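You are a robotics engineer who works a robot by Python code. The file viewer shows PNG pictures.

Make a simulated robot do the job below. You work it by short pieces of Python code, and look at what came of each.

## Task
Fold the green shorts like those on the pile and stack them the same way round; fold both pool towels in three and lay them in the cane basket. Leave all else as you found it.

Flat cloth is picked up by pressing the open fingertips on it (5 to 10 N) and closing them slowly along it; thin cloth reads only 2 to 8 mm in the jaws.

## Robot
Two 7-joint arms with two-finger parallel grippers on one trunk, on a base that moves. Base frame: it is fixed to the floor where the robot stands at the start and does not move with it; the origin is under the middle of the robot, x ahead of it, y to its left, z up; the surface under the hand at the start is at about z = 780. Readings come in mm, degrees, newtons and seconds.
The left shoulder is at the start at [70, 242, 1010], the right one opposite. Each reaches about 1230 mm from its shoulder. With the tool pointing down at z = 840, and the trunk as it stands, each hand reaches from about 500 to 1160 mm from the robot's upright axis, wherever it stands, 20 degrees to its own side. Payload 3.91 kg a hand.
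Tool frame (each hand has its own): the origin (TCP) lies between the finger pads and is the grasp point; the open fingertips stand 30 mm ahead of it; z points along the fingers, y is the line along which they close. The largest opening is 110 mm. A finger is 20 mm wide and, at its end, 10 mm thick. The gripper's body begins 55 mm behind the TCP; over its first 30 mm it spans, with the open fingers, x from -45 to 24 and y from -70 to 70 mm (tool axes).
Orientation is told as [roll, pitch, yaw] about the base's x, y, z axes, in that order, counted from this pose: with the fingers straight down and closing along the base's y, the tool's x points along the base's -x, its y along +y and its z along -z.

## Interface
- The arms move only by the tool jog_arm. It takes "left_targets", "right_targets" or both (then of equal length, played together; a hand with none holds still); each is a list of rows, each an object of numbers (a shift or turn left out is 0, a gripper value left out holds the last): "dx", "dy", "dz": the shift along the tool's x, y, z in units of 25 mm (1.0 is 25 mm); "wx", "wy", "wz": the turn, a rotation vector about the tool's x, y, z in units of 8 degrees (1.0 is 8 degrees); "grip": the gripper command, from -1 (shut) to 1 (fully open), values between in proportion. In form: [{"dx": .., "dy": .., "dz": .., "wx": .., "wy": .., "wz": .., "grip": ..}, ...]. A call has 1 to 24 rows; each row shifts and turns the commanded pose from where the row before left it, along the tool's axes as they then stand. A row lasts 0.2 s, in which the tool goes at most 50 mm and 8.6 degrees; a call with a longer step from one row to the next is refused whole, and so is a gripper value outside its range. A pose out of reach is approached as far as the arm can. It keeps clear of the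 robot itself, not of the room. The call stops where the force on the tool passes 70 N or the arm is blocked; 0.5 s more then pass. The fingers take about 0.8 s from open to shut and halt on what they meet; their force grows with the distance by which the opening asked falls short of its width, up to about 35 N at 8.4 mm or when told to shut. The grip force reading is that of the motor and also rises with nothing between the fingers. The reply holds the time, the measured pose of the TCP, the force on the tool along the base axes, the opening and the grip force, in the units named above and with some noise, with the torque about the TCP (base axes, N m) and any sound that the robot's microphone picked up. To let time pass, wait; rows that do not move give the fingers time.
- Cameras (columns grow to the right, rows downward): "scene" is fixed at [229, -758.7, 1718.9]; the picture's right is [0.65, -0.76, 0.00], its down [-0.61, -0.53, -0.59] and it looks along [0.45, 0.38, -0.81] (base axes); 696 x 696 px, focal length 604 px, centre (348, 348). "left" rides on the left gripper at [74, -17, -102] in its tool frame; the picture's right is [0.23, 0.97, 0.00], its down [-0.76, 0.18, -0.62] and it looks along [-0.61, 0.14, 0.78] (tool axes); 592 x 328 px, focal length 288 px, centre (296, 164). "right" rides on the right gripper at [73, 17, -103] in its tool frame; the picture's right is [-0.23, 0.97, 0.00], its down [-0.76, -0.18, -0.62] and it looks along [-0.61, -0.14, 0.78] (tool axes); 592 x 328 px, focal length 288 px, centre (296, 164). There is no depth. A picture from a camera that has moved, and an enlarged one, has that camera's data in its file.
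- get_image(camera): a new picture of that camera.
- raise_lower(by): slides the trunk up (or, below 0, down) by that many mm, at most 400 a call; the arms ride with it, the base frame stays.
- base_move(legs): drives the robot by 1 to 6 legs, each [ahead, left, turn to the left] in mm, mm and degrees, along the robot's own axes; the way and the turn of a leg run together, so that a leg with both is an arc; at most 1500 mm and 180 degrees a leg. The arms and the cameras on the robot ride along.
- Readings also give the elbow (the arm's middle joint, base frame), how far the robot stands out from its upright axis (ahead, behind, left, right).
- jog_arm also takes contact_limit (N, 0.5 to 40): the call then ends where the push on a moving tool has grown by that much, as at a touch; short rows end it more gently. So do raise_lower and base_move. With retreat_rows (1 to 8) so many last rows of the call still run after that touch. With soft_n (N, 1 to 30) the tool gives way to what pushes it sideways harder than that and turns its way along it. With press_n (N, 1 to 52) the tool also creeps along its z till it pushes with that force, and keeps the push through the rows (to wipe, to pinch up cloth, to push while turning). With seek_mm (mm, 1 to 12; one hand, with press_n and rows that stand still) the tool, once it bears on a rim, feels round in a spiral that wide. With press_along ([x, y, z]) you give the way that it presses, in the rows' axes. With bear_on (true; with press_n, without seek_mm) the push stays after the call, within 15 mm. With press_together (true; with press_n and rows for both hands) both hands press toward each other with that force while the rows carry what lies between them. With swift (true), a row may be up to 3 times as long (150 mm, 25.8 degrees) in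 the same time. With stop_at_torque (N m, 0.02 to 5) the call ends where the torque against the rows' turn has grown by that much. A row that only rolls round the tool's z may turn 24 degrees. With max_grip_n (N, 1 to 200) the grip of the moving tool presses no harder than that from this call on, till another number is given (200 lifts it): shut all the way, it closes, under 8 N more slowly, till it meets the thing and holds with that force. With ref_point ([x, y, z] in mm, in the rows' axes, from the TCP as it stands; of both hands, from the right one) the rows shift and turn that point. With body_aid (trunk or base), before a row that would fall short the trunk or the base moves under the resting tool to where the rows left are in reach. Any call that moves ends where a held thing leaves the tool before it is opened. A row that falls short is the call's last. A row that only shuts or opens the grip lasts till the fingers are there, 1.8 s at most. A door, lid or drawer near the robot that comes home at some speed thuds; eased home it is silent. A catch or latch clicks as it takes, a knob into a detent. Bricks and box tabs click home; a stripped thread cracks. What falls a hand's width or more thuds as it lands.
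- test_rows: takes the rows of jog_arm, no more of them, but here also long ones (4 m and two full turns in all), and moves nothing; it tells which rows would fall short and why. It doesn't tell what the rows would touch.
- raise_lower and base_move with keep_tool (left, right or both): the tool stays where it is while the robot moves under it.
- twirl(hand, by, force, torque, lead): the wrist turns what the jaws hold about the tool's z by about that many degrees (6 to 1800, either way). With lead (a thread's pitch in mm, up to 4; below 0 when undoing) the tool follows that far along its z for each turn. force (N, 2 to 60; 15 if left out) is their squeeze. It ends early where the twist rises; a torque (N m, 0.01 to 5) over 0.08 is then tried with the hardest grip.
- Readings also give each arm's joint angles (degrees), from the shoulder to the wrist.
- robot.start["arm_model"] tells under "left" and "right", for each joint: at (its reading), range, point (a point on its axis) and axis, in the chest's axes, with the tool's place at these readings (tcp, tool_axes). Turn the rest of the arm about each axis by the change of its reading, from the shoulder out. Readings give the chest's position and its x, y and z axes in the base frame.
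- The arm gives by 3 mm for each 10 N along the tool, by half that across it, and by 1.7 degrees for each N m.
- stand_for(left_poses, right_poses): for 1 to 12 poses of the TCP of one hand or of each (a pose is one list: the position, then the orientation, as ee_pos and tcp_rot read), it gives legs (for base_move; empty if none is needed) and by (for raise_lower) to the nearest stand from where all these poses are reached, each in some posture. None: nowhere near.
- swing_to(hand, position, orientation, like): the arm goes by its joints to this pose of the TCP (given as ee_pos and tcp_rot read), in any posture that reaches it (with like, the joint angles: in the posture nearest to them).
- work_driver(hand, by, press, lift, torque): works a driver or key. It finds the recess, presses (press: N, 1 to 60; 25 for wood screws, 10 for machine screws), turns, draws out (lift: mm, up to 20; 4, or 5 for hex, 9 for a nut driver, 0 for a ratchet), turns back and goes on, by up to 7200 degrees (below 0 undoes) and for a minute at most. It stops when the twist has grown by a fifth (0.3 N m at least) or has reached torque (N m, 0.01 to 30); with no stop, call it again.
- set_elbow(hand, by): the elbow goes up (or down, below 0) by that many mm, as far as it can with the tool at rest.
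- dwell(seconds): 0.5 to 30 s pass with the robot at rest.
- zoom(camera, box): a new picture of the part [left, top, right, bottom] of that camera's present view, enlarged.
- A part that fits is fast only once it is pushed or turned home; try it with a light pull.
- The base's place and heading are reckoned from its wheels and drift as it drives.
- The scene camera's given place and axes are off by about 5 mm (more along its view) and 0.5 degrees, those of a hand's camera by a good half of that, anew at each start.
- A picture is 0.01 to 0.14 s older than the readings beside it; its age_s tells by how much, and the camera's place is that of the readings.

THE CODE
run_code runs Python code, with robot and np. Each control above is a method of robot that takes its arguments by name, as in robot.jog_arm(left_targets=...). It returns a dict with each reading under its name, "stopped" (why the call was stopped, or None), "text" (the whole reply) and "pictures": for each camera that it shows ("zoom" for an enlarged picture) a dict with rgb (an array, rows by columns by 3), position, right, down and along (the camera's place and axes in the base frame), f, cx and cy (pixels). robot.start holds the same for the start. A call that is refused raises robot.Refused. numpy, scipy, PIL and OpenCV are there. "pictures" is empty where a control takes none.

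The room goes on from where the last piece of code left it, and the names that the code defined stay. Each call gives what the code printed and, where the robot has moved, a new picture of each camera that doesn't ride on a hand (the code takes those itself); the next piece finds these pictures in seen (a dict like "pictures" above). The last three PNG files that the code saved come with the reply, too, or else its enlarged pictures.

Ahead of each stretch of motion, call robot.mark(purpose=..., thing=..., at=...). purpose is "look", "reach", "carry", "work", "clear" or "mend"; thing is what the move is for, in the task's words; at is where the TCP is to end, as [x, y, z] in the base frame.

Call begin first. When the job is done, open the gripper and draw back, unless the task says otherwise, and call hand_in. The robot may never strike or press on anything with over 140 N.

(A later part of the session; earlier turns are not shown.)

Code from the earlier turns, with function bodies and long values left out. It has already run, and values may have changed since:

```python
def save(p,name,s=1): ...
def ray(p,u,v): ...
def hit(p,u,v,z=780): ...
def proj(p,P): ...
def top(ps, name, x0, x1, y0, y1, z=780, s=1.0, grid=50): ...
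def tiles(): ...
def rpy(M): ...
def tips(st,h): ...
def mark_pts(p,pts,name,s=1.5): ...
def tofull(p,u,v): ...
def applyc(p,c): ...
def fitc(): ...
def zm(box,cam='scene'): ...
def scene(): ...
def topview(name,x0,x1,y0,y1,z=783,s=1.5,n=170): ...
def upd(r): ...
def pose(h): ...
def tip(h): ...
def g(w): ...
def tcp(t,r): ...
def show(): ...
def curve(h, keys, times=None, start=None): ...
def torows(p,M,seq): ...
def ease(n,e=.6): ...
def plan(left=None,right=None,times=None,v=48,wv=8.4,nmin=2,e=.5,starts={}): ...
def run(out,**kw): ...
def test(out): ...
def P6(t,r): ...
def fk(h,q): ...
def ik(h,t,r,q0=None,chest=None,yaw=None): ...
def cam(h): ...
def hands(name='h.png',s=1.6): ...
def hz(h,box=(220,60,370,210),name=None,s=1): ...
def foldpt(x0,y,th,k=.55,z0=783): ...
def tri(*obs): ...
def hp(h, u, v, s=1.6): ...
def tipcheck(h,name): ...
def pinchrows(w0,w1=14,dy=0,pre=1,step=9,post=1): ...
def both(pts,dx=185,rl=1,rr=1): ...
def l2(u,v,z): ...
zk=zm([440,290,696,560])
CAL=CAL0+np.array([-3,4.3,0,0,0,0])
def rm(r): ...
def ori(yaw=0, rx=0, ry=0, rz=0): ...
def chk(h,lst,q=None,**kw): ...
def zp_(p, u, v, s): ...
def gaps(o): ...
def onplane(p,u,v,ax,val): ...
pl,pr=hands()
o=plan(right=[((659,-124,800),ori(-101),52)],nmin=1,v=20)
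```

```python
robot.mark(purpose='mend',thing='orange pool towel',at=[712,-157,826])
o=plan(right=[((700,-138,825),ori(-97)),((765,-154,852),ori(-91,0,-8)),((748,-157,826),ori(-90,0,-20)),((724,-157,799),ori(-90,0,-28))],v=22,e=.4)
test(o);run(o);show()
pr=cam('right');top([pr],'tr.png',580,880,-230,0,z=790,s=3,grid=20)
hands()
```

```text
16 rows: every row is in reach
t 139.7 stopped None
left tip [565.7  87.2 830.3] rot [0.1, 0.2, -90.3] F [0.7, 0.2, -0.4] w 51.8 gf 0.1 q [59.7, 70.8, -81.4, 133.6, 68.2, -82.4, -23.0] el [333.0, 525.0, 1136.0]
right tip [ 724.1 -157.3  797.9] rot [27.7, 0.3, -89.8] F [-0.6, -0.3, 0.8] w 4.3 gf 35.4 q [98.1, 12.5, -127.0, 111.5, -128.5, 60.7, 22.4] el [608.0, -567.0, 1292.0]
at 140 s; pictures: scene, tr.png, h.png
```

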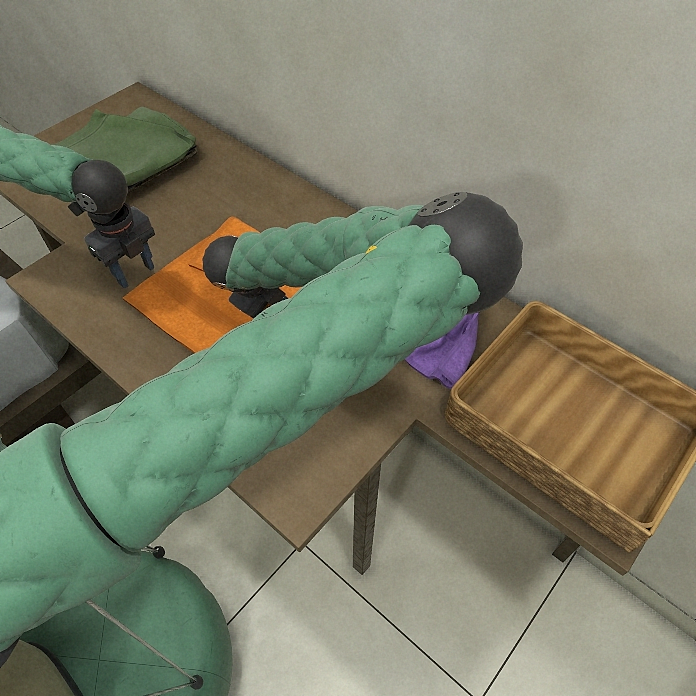

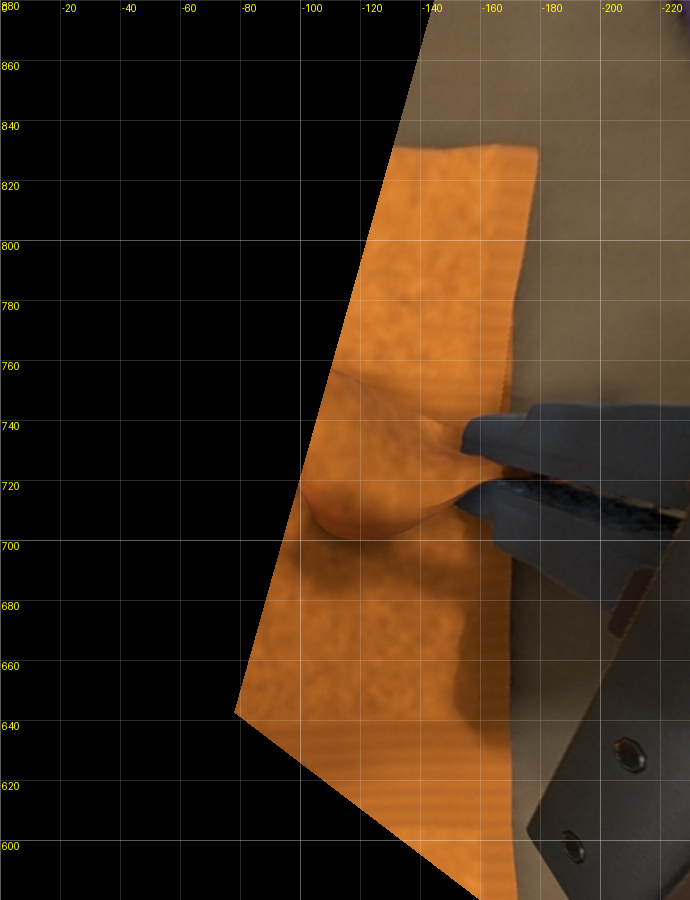

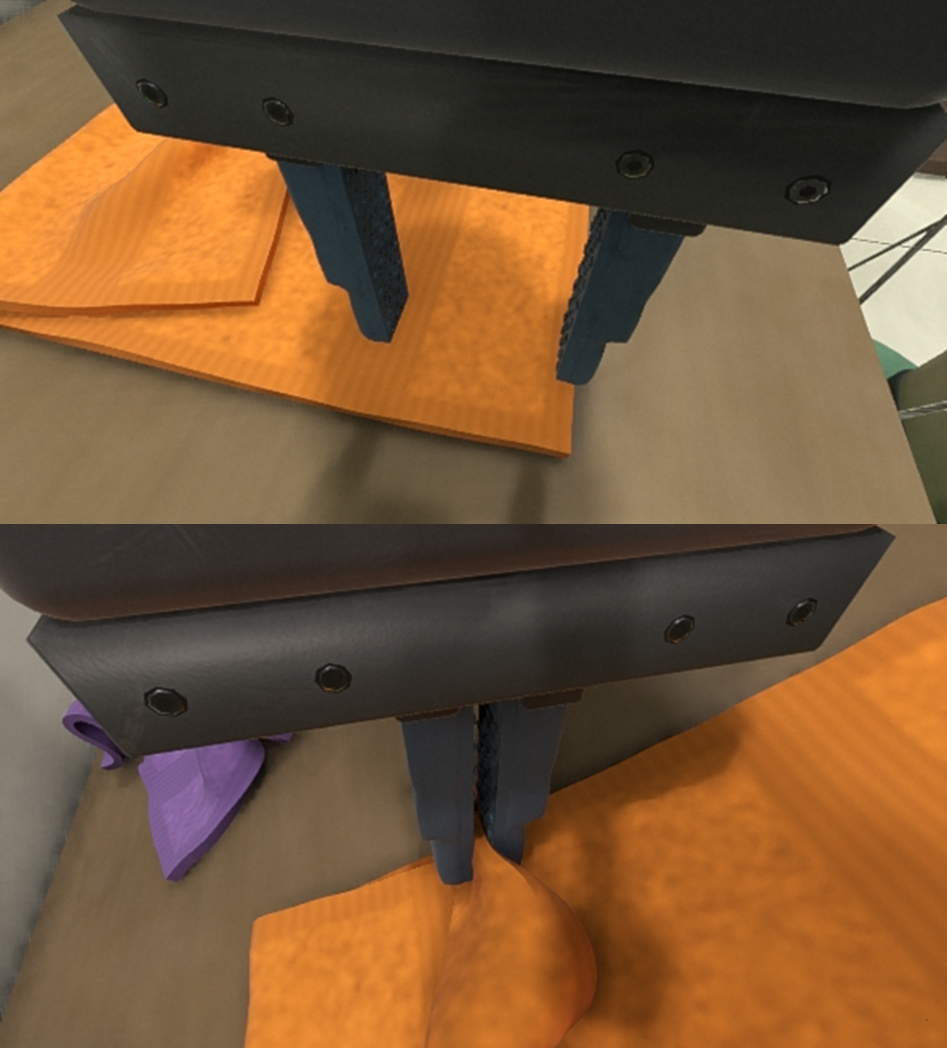

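```python
pl=cam('left')
c=hit(pl,*hp('left',257,301),791);h2=hit(pl,*hp('left',288,190),791);l2_=hit(pl,*hp('left',150,305),791);print(c.round(),h2.round(),l2_.round())
top([pl],'tl.png',580,880,-80,160,z=790,s=3,grid=20)
save(zm([150,200,280,330]),'z1.png',1.2)
```

```text
[669.  70. 791.] [690.   1. 791.] [715.  83. 791.]
at 140 s; pictures: tl.png, z1.png
```

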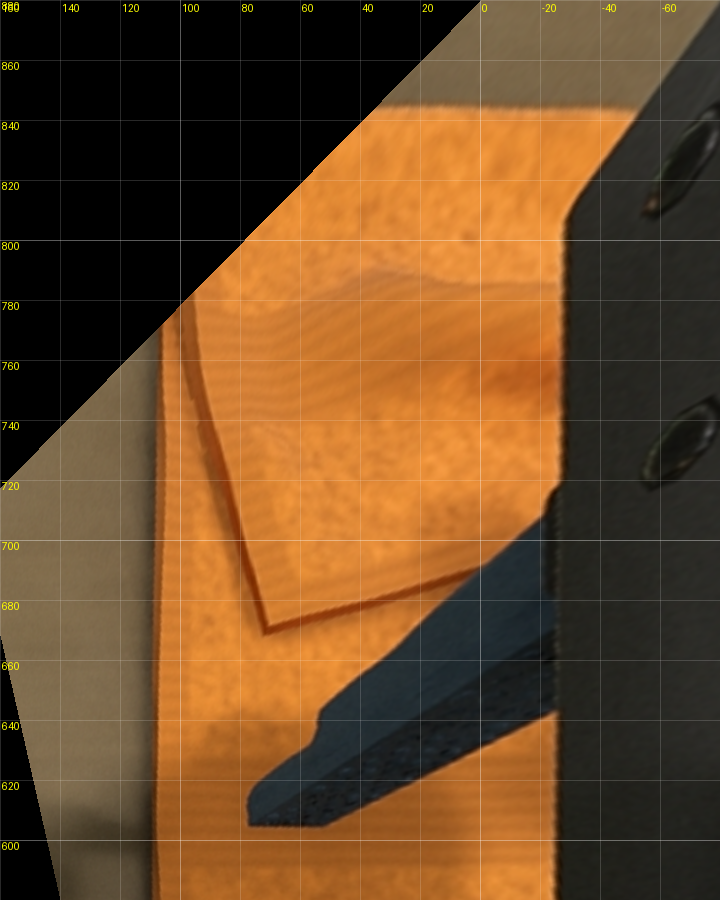

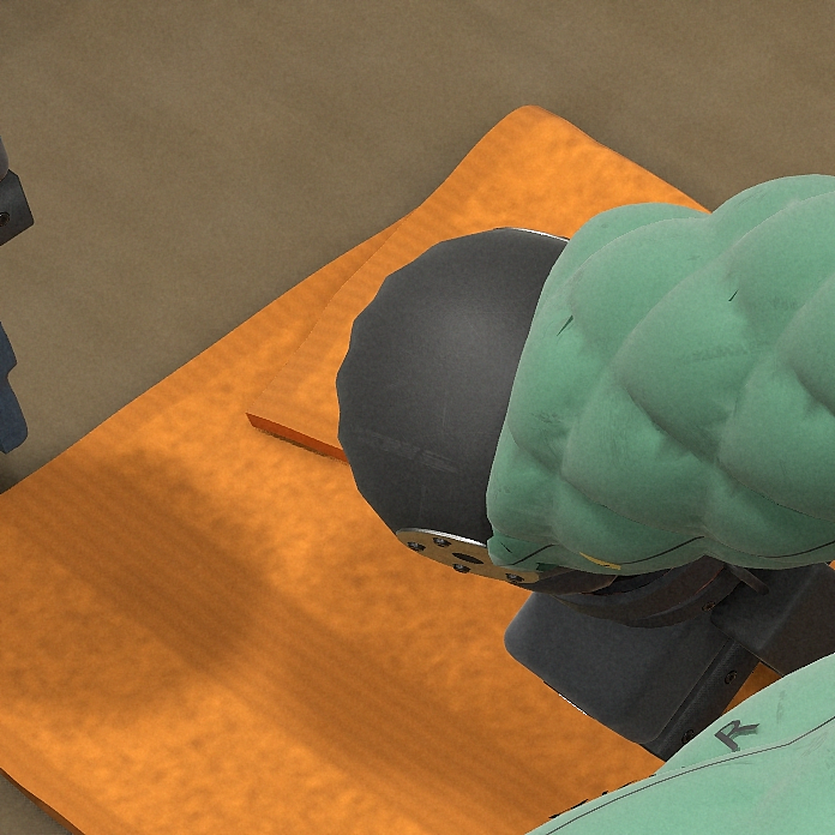

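```python
robot.mark(purpose='mend',thing='orange pool towel',at=[714,66,818])
o=plan(left=[((675,65,828),ori(-77),52),((694,61,803),ori(-74),52)],v=35,times=[.7,1]);test(o);run(o)
run({'left':[{}]*7+pinchrows(52,16,dy=20,pre=1,step=7.5)},press_n=6);show()
pz=hz('left',(180,20,400,190),s=2)
```

```text
6 rows: every row is in reach
t 149.4 stopped None
left tip [713.1  67.3 785.7] rot [0.2, -0.1, -73.9] F [-1.3, -1.1, 6.0] w 8.6 gf 12.3 q [60.3, 59.2, -79.3, 113.8, 69.5, -82.1, -15.5] el [414.0, 466.0, 1092.0]
right tip [ 724.  -157.2  797.3] rot [27.7, 0.3, -89.8] F [-0.8, -0.1, 0.7] w 4.3 gf 35.0 q [98.1, 12.4, -127.0, 111.5, -128.5, 60.7, 22.4] el [608.0, -566.0, 1292.0]
at 149 s; pictures: scene, hz_left.png
```

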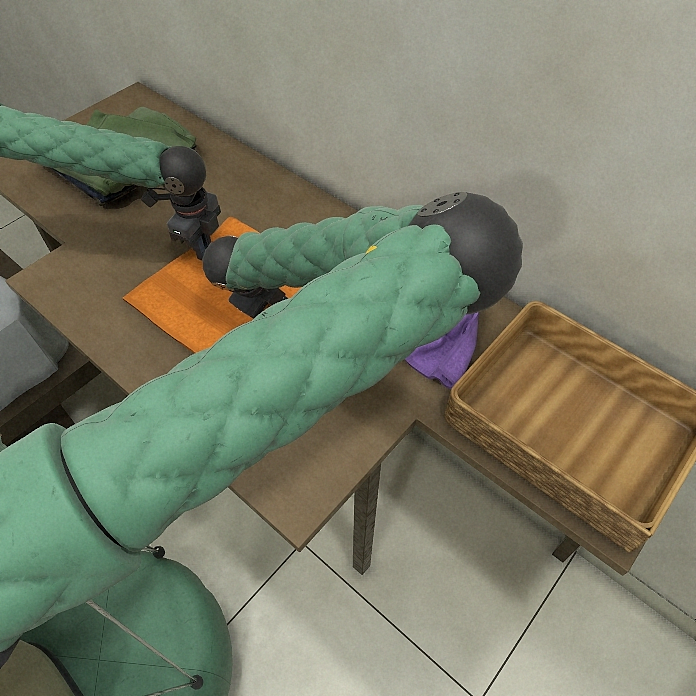

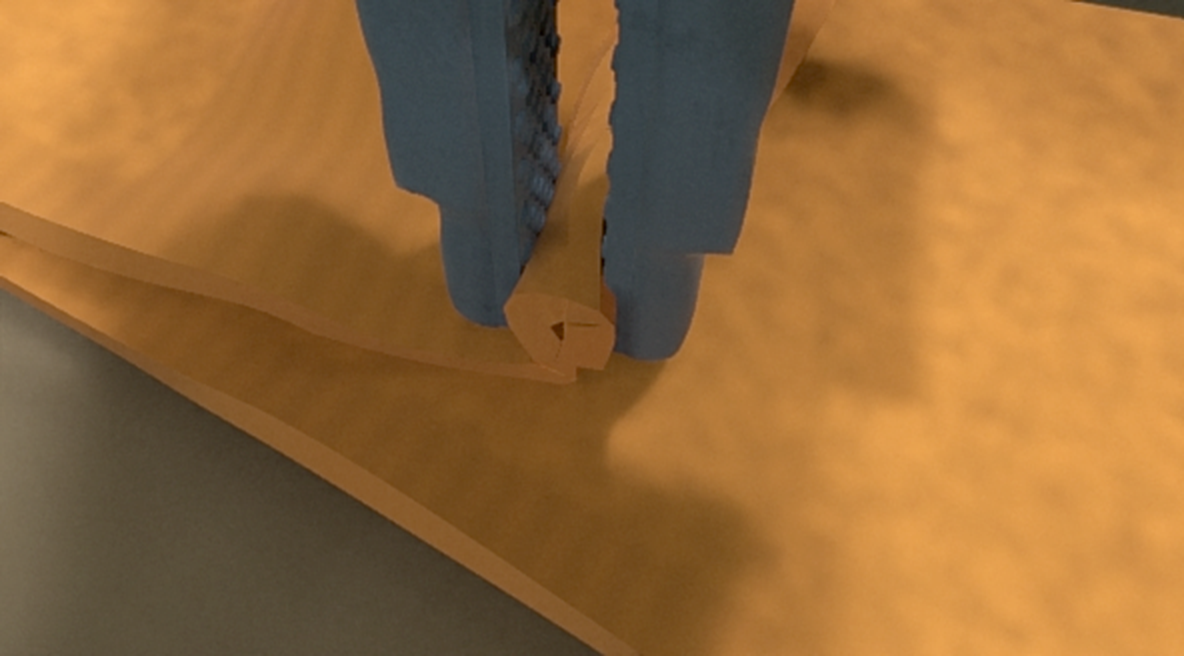

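```python
robot.mark(purpose='mend',thing='orange pool towel',at=[702,-157,830])
o=plan(left=[((728,78,822),ori(-83,0,-12),0),((732,85,822),ori(-90,0,-27),0),((723,85,806),ori(-90,0,-38),0)],right=[((730,-157,815),ori(-90,0,-30)),((732,-157,820),ori(-90,0,-34)),((723,-157,806),ori(-90,0,-38))],times=[1,2,3],v=20)
for h in o:o[h]=[{'grip':-1.0}]+o[h]
gaps(o);test(o);run(o);show()
run({h:[{'grip':g(40)}] for h in('left','right')})
robot.mark(purpose='reach',thing='orange pool towel',at=[565,-155,850])
o=plan(left=[((698,85,842),ori(-90,0,-36),40),((625,86,850),ori(-90,0,-15),52),((565,87,822),ori(-90),52)],right=[((698,-157,842),ori(-90,0,-36),40),((625,-156,850),ori(-90,0,-15),52),((569,-155,822),ori(-90),52)],v=35)
run(o);show()
pl,pr=hands()
```

```text
[225. 228. 231. 235. 240. 242. 242. 242. 242.]
9 rows: every row is in reach
t 151.9 stopped None
left tip [722.8  85.1 804.2] rot [37.7, 0.2, -89.7] F [0.4, 0.1, -0.5] w 5.8 gf 27.5 q [54.4, 67.2, -82.1, 127.1, 25.7, -66.3, -12.5] el [347.0, 509.0, 1100.0]
right tip [ 723.3 -156.5  805.7] rot [37.9, 0.0, -90.1] F [-0.9, 0.0, 0.7] w 4.3 gf 35.0 q [97.8, 11.3, -128.4, 114.5, -140.5, 67.5, 31.3] el [611.0, -556.9, 1287.0]
t 154.6 stopped None
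left tip [565.2  86.9 821.9] rot [0.2, -0.2, -90.2] F [0.2, -0.5, -0.4] w 51.8 gf 0.0 q [58.4, 70.7, -81.1, 133.2, 67.3, -81.6, -23.1] el [331.0, 524.0, 1133.0]
right tip [ 569.  -155.5  821.4] rot [0.6, -0.1, -90.0] F [-0.3, 0.2, -0.1] w 52.2 gf 0.1 q [98.6, 15.0, -121.9, 119.8, -99.1, 60.3, 11.4] el [602.0, -588.0, 1299.0]
at 155 s; pictures: scene, h.png
```

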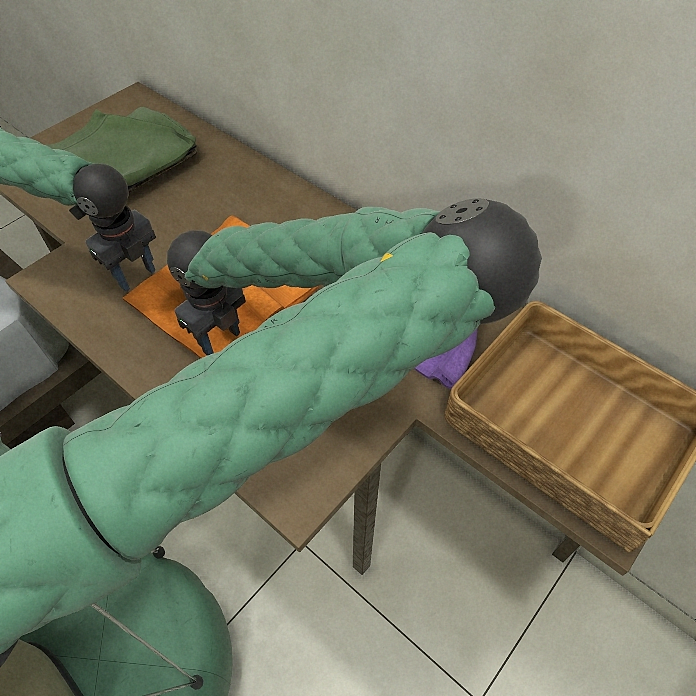

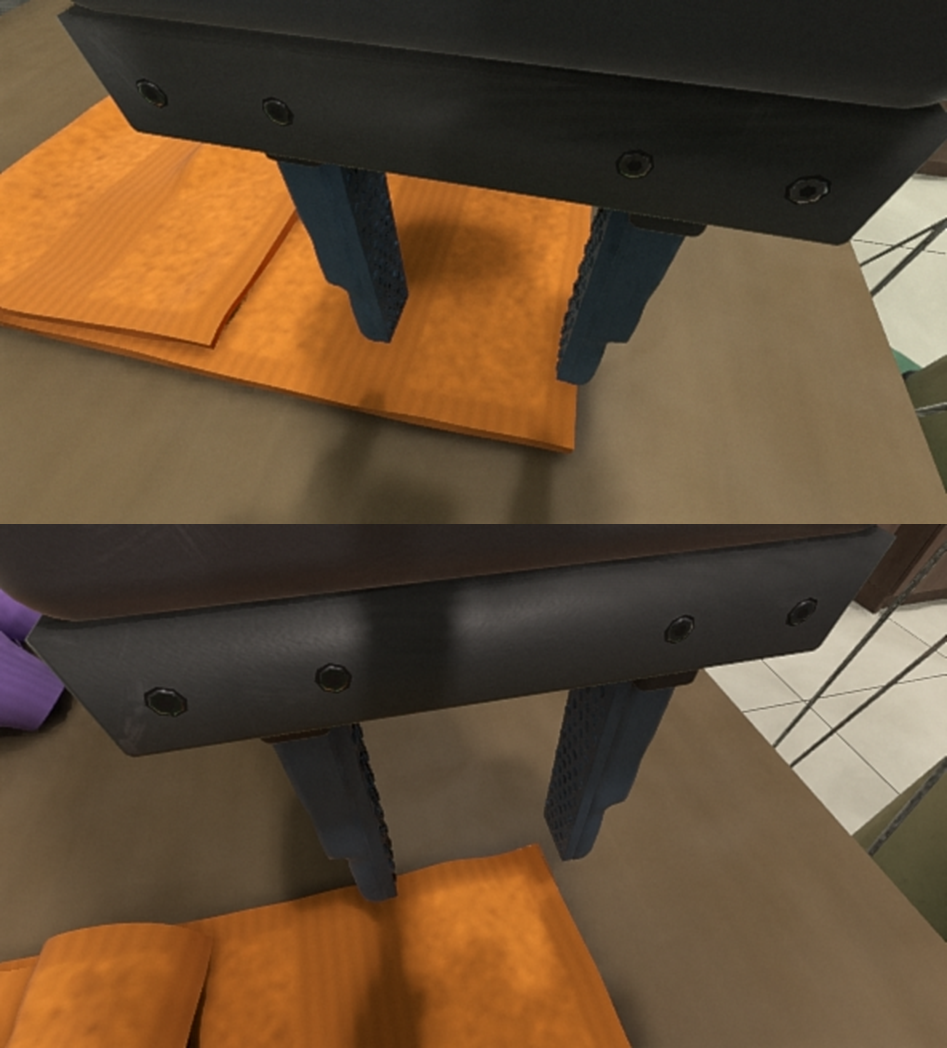

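```python
zz=zm([200,240,340,350]);save(zz,'z1.png',1.4)
print('flap L',hit(pl,*hp('left',212,345),791).round(),hit(pl,*hp('left',295,215),791).round(),'flap R',hit(pr,*hp('right',208,936),789).round())
print('near L',hit(pl,*hp('left',573,448),785).round(),'near R',hit(pr,*hp('right',539,844),785).round(),hit(pr,*hp('right',625,1045),785).round())
pz=hz('right',(380,0,592,120),s=2)
```

```text
flap L [670.  97. 791.] [671.  23. 791.] flap R [ 667. -165.  789.]
near L [526. 103. 785.] near R [ 536. -176.  785.] [533. -97. 785.]
at 155 s; pictures: z1.png, hz_right.png
```

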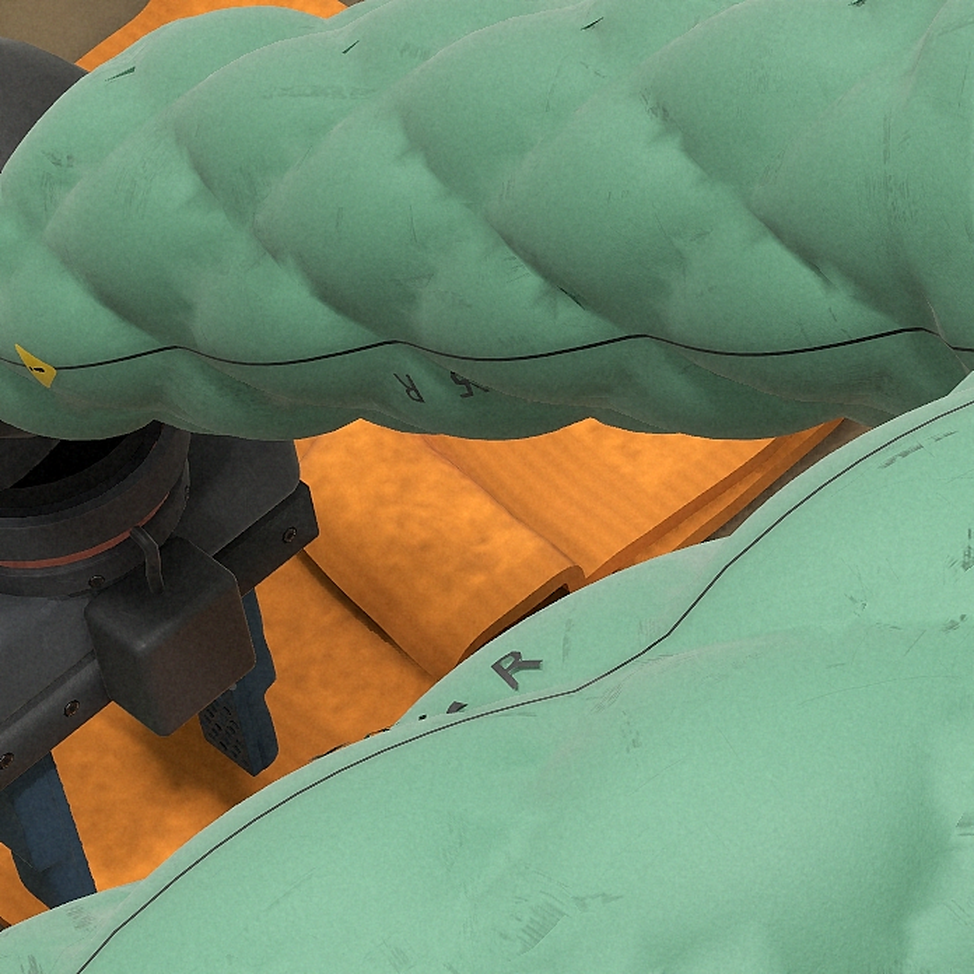

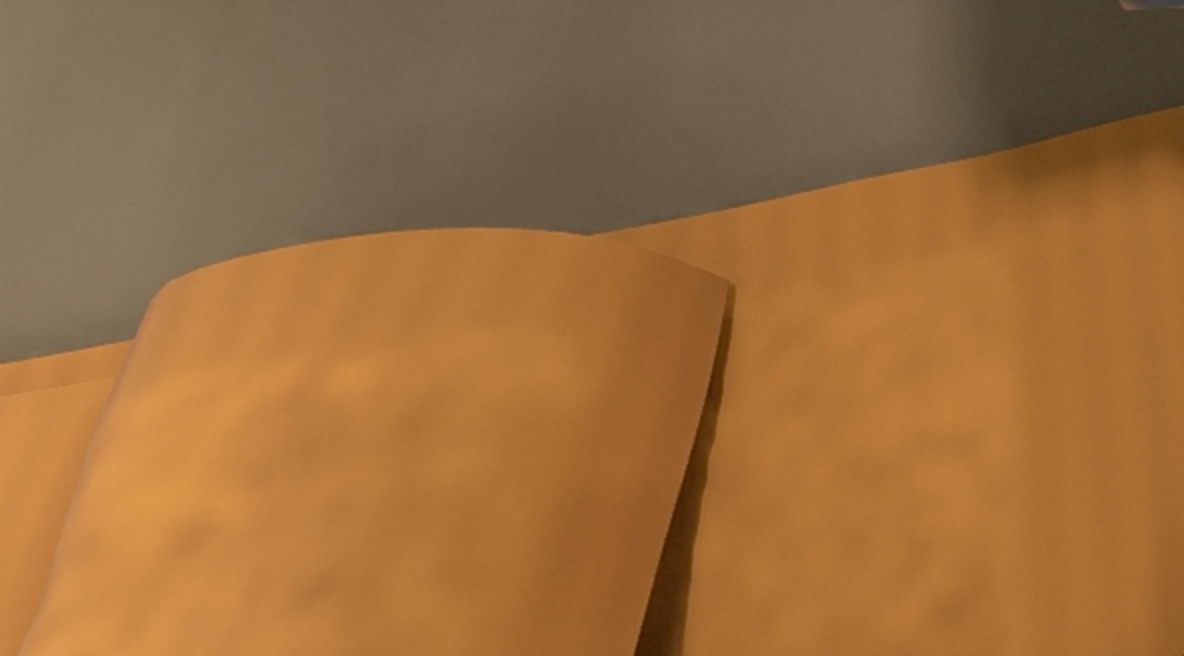

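```python
robot.mark(purpose='reach',thing='orange pool towel',at=[595,-158,814])
o=plan(left=[((565,87,798),ori(-90),52)],right=[((574,-158,798),ori(-90),52)],nmin=2,v=20)
for h in o:o[h]+=[{}]*6+pinchrows(52,16,dy=21,pre=1,step=7.5)
run(o,press_n=7);show()
pl,pr=hands()
```

```text
t 162.7 stopped None
left tip [585.3  87.6 783.4] rot [-0.1, 0.0, -89.8] F [-1.9, -0.3, 6.8] w 8.6 gf 29.9 q [56.1, 68.3, -81.7, 128.5, 65.3, -79.7, -24.5] el [343.0, 514.0, 1113.0]
right tip [ 594.  -157.6  783.6] rot [-0.6, -0.1, -89.9] F [-2.2, 0.3, 6.9] w 6.5 gf 6.2 q [95.2, 14.9, -122.8, 114.7, -99.0, 59.4, 6.9] el [605.0, -588.0, 1267.0]
at 163 s; pictures: scene, h.png
```

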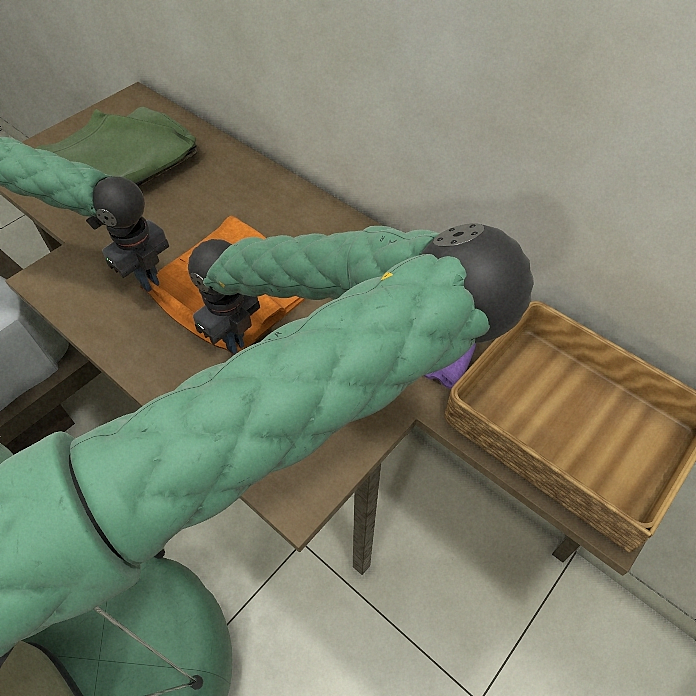

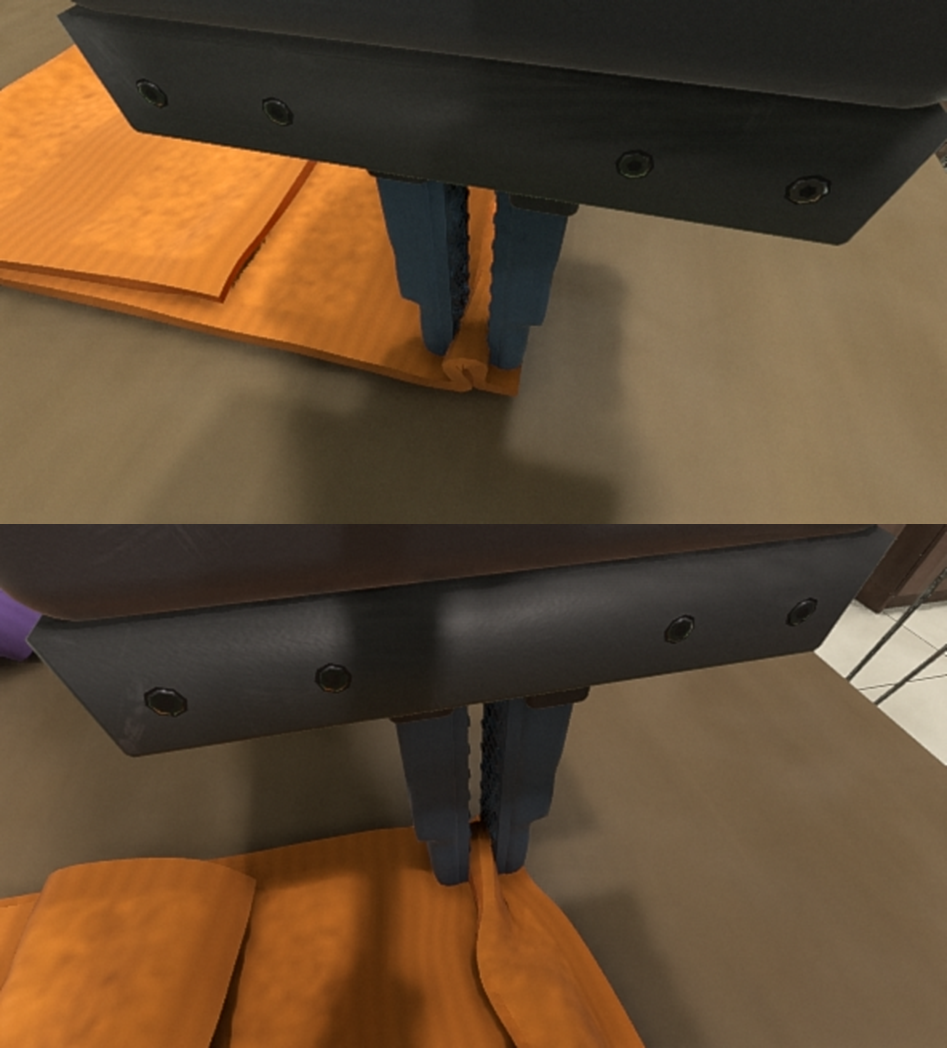

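```python
robot.mark(purpose='work',thing='orange pool towel',at=[760,-158,838])
P=[(618,830,5),(670,860,16),(718,846,28),(742,815,36)]
o=plan(left=[((x,87,z),ori(-90,0,a),0) for x,z,a in P],right=[((x+3,-157,z),ori(-90,0,a),0) for x,z,a in P],v=26)
for h in o:o[h]=[{'grip':-1.0}]+o[h]
test(o);run(o);show()
pl,pr=hands()
zz=zm([150,170,350,370]);save(zz,'z1.png',1.4)
```

```text
14 rows: every row is in reach
t 166.0 stopped None
left tip [742.   86.1 812.3] rot [-36.2, 0.3, -90.2] F [-0.2, -0.2, -1.1] w 5.4 gf 17.2 q [66.8, 49.7, -82.2, 90.8, 99.8, -105.8, -43.6] el [488.0, 404.0, 1095.0]
right tip [ 745.3 -157.5  812.9] rot [-35.5, 0.0, -90.1] F [1.3, -0.8, 0.1] w 5.8 gf 4.4 q [86.6, 11.2, -111.8, 76.7, -57.5, 85.9, -35.2] el [613.0, -550.0, 1193.0]
at 166 s; pictures: scene, h.png, z1.png
```

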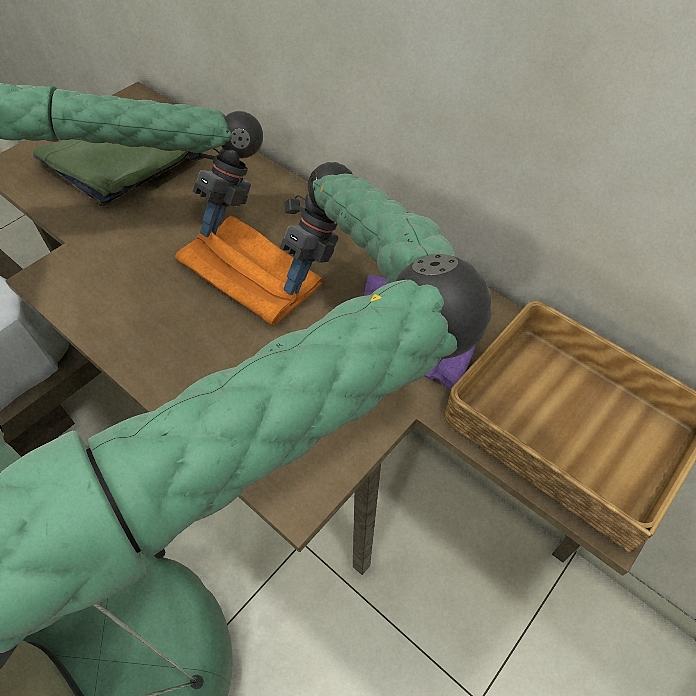

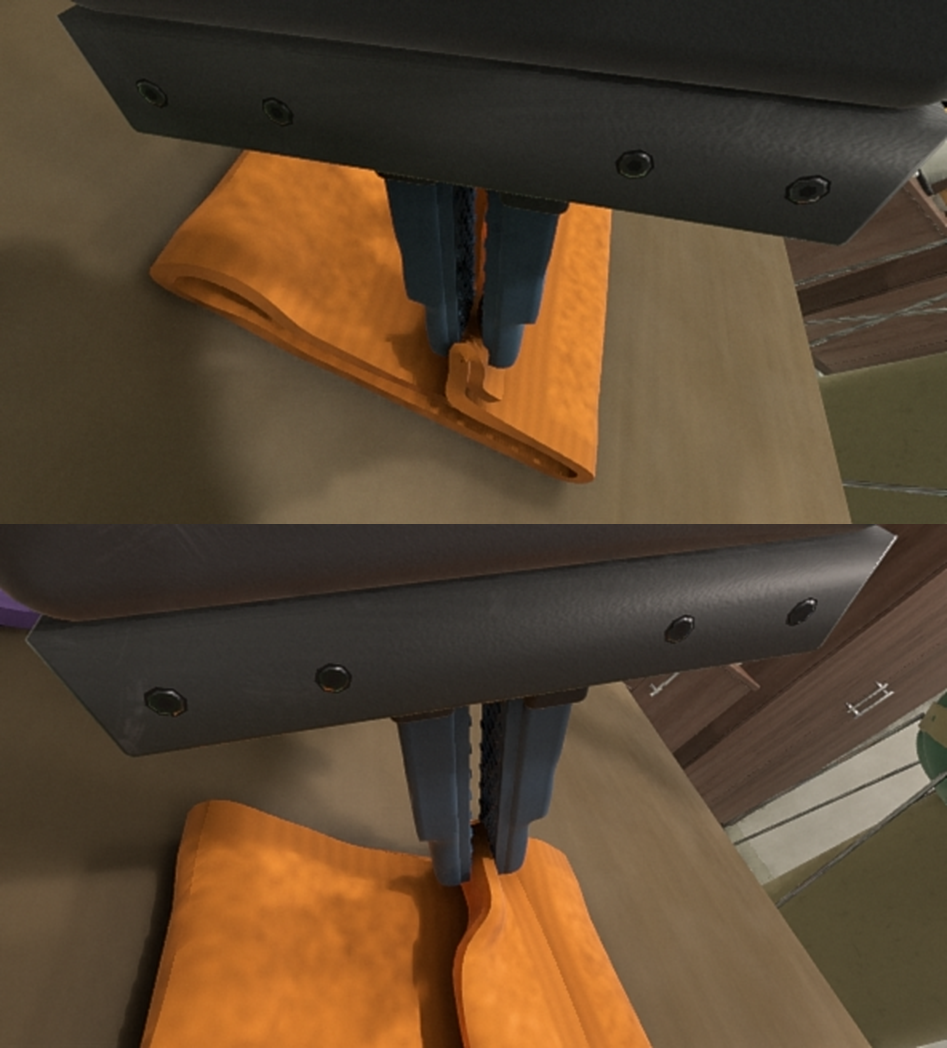

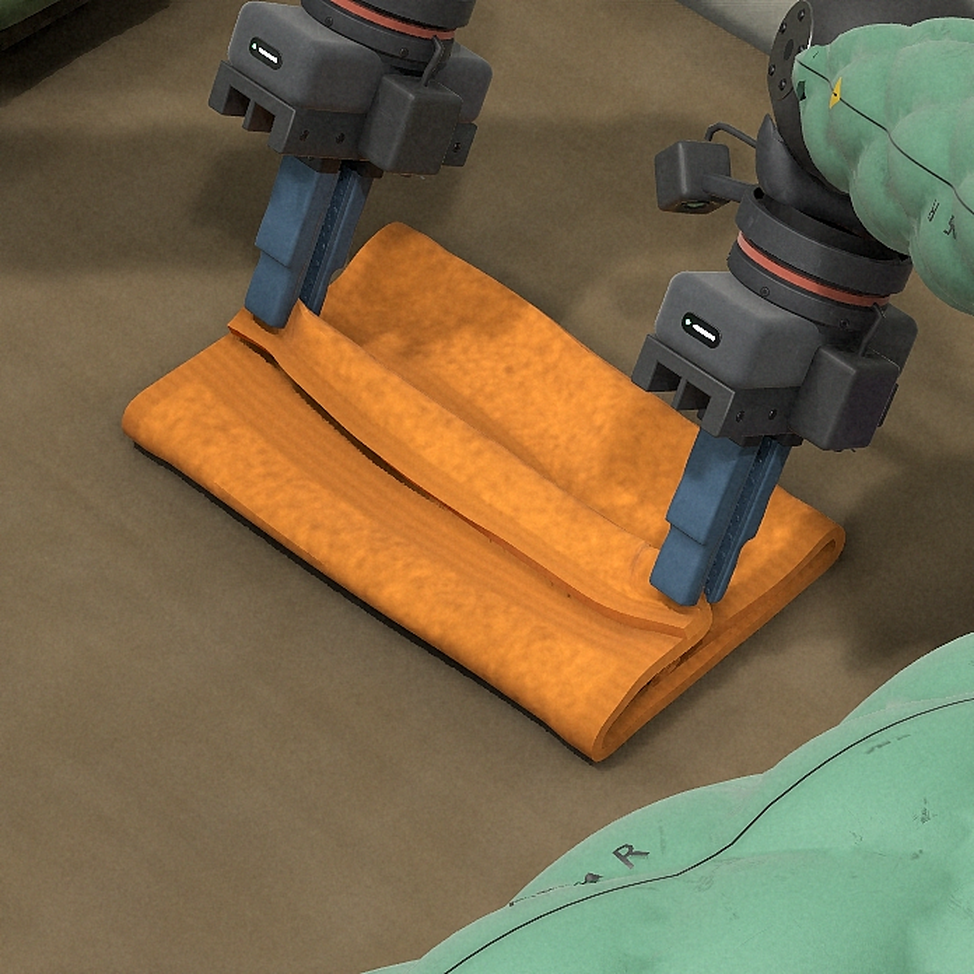

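```python
for nm,u,v,z in[('near R',597,752,789),('near L',124,425,792),('far R',845,538,791),('far L',395,222,801),('hem mid',440,502,808)]: print(nm,hit(zz,u/1.4,v/1.4,z).round())
print(tri((pl,*hp('left',595,478)),(zz,123/1.4,428/1.4)),tri((pl,*hp('left',500,402)),(zz,229/1.4,327/1.4)))
```

```text
near R [ 674. -175.  789.]
near L [666. 104. 792.]
far R [ 822. -174.  791.]
far L [824. 102. 801.]
hem mid [716. -44. 808.]
(array([663.1, 103.1, 793.4]), [1.1, 1.1]) (array([724.9, 100.6, 809.2]), [1.1, 1.1])
at 166 s; pictures: none, as the robot has not moved
```

```python
robot.mark(purpose='work',thing='orange pool towel',at=[815,-150,850])
P=[(740,817,22,66),(742,810,6,66),(775,808,0,66),(812,811,0,66),(815,835,0,66)]
o=plan(left=[((x,82,z),ori(-90,0,a),w) for x,z,a,w in P],right=[((x+2,-153,z),ori(-90,0,a),w) for x,z,a,w in P],v=26,times=[3,6,8.5,11,13],e=.2,nmin=13)
test(o);run(o);show()
pl,pr=hands()
zz=zm([150,170,350,370]);save(zz,'z1.png',1.4)
```

```text
13 rows: every row is in reach
t 169.2 stopped None
left tip [814.9  82.4 834.5] rot [0.0, 0.1, -89.9] F [-0.1, 0.2, -0.9] w 65.9 gf 0.1 q [67.6, 54.9, -79.2, 102.1, 75.4, -85.0, -39.5] el [459.0, 439.0, 1115.0]
right tip [ 818.1 -153.1  835.5] rot [-0.2, 0.0, -90.0] F [0.2, 0.1, 0.5] w 66.2 gf 0.0 q [95.6, 12.6, -117.0, 88.1, -83.4, 64.4, -20.9] el [610.0, -565.0, 1274.0]
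at 169 s; pictures: scene, h.png, z1.png
```

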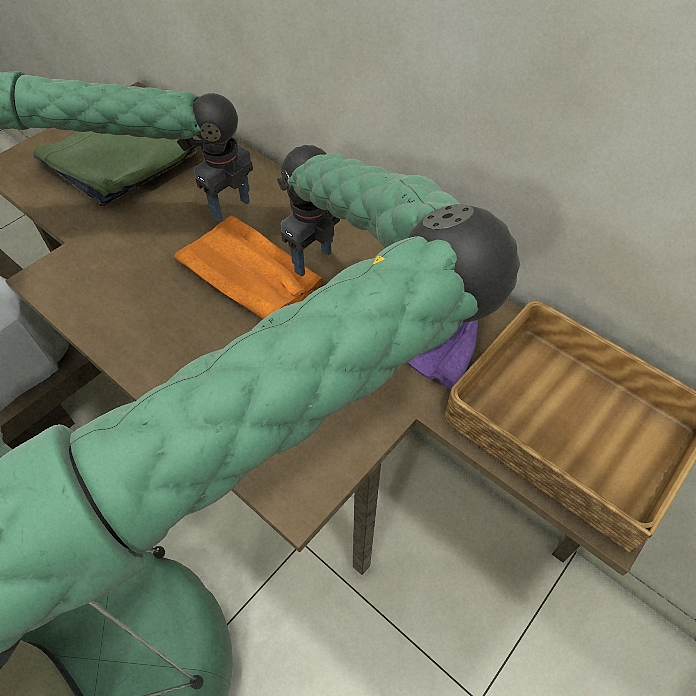

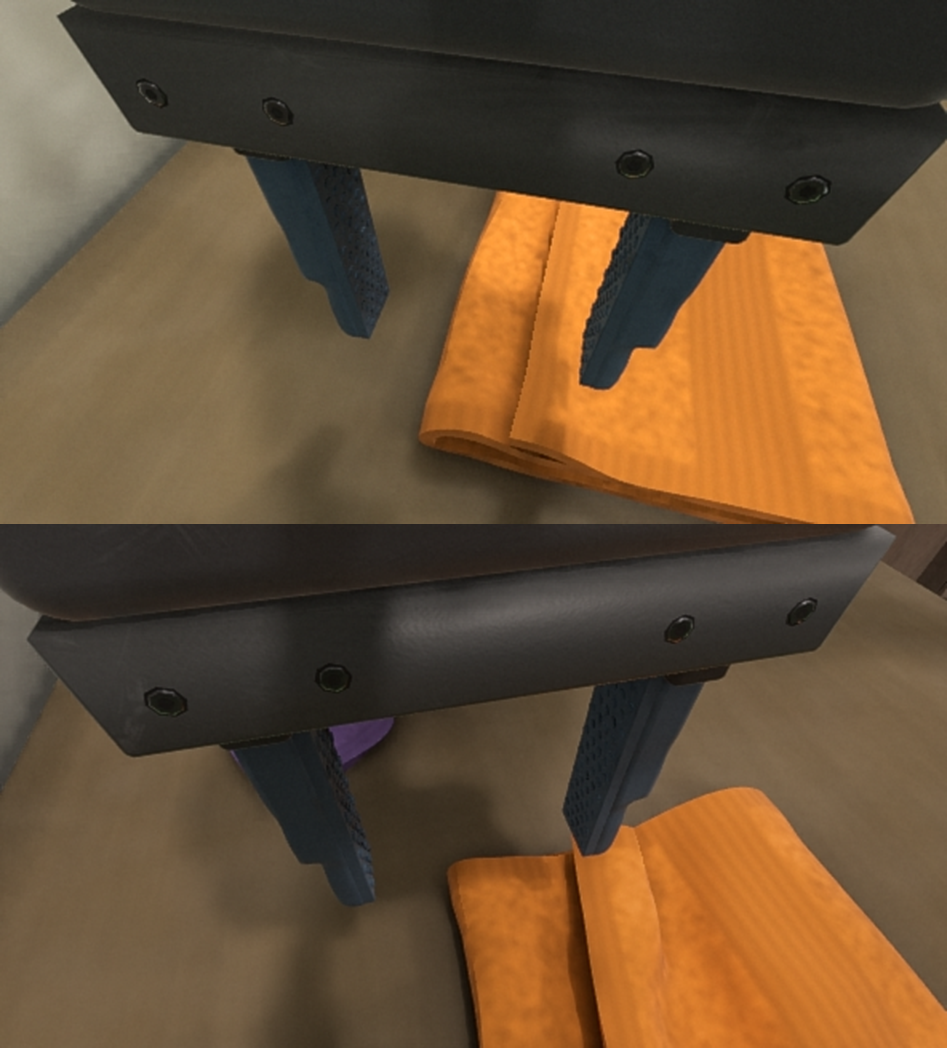

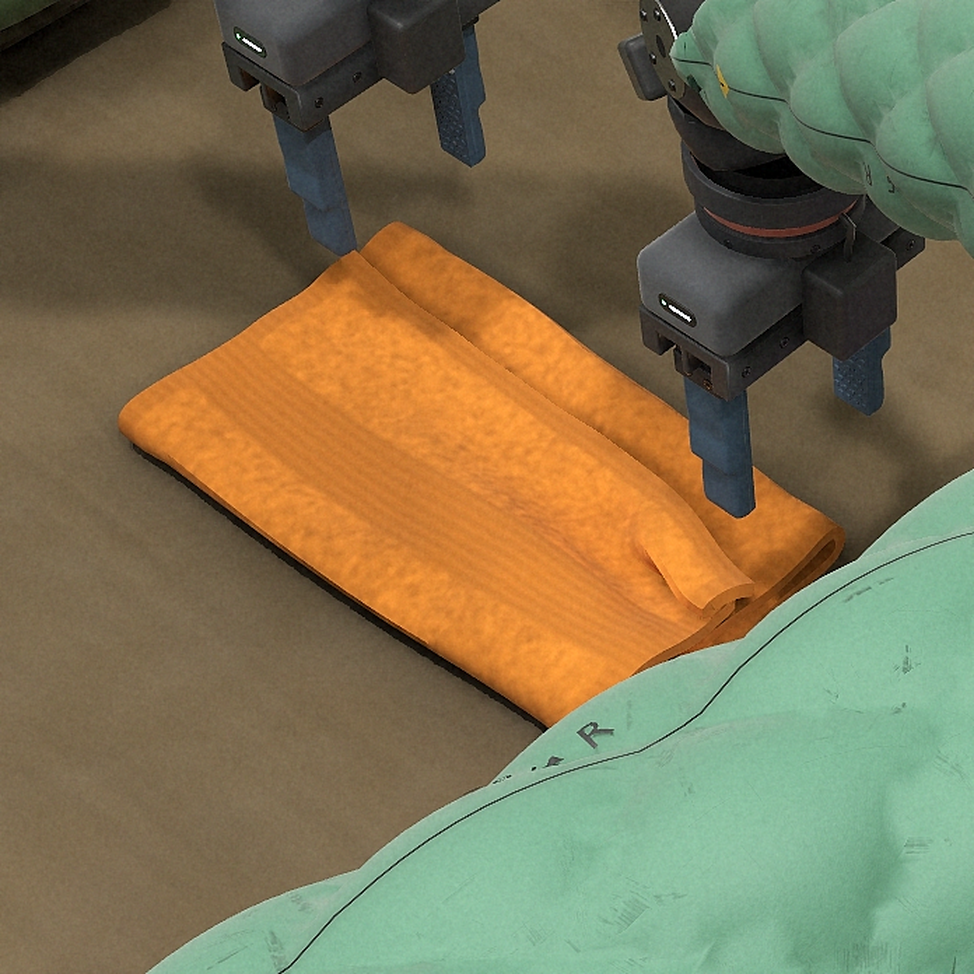

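```python
zk2=dict(zk);zk2=applyc(zk2,CAL)
H=lambda u,v,z:hit(zk2,u/1.5,v/1.5,z).round()
print('outer bottom near',H(85,520,780),H(790,1013,780),'inner far',H(395,165,786),H(1028,550,786))
for z in(850,860,870,880):print(z,'rim near',H(400,640,z),'rim far',H(700,195,z),'left',H(250,215,z),'right',H(975,770,z))
print('pleat',tri((zz,752/1.4,585/1.4),(pr,*hp('right',573,845))),hit(zz,700/1.4,607/1.4,808).round())
robot.mark(purpose='work',thing='orange pool towel',at=[830,-158,832])
o=plan(right=[((803,-158,815),ori(-90),66),((804,-158,802),ori(-90),66),((830,-158,799),ori(-90),66),((826,-154,828),ori(-90),66),((722,-133,828),ori(-90),60)],
       left=[((795,79,835),ori(-90),62),((780,76,835),ori(-90),60),((750,70,832),ori(-90),60),((735,66,830),ori(-90),60),((714,62,828),ori(-90),60)],times=[2,4,8,10,15],nmin=15,e=.1)
test(o);run(o);show()
pl,pr=hands()
zz=zm([150,170,350,370]);save(zz,'z1.png',1.4)
```

```text
outer bottom near [ 723. -558.  780.] [ 726. -898.  780.] inner far [ 985. -560.  786.] [ 983. -885.  786.]
850 rim near [ 724. -701.  850.] rim far [1010. -689.  850.] left [ 864. -538.  850.] right [ 824. -900.  850.]
860 rim near [ 719. -702.  860.] rim far [1000. -689.  860.] left [ 857. -541.  860.] right [ 817. -898.  860.]
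870 rim near [ 713. -702.  870.] rim far [ 991. -690.  870.] left [ 849. -543.  870.] right [ 810. -897.  870.]
880 rim near [ 707. -703.  880.] rim far [ 982. -691.  880.] left [ 842. -546.  880.] right [ 803. -895.  880.]
pleat (array([ 771.5, -169.1,  801.1]), [0.2, 0.2]) [ 745. -166.  808.]
15 rows: every row is in reach
t 172.7 stopped None
left tip [713.5  62.1 828.7] rot [-0.1, 0.0, -89.9] F [0.1, -0.2, -0.4] w 59.0 gf 0.1 q [65.0, 59.7, -80.6, 115.7, 73.0, -84.2, -30.3] el [422.0, 469.0, 1116.0]
right tip [ 721.1 -132.8  827.9] rot [0.1, 0.1, -89.9] F [-0.3, 0.3, 0.1] w 60.1 gf 0.0 q [97.3, 12.7, -119.1, 100.4, -88.0, 61.5, -8.3] el [609.0, -566.0, 1289.0]
at 173 s; pictures: scene, h.png, z1.png
```

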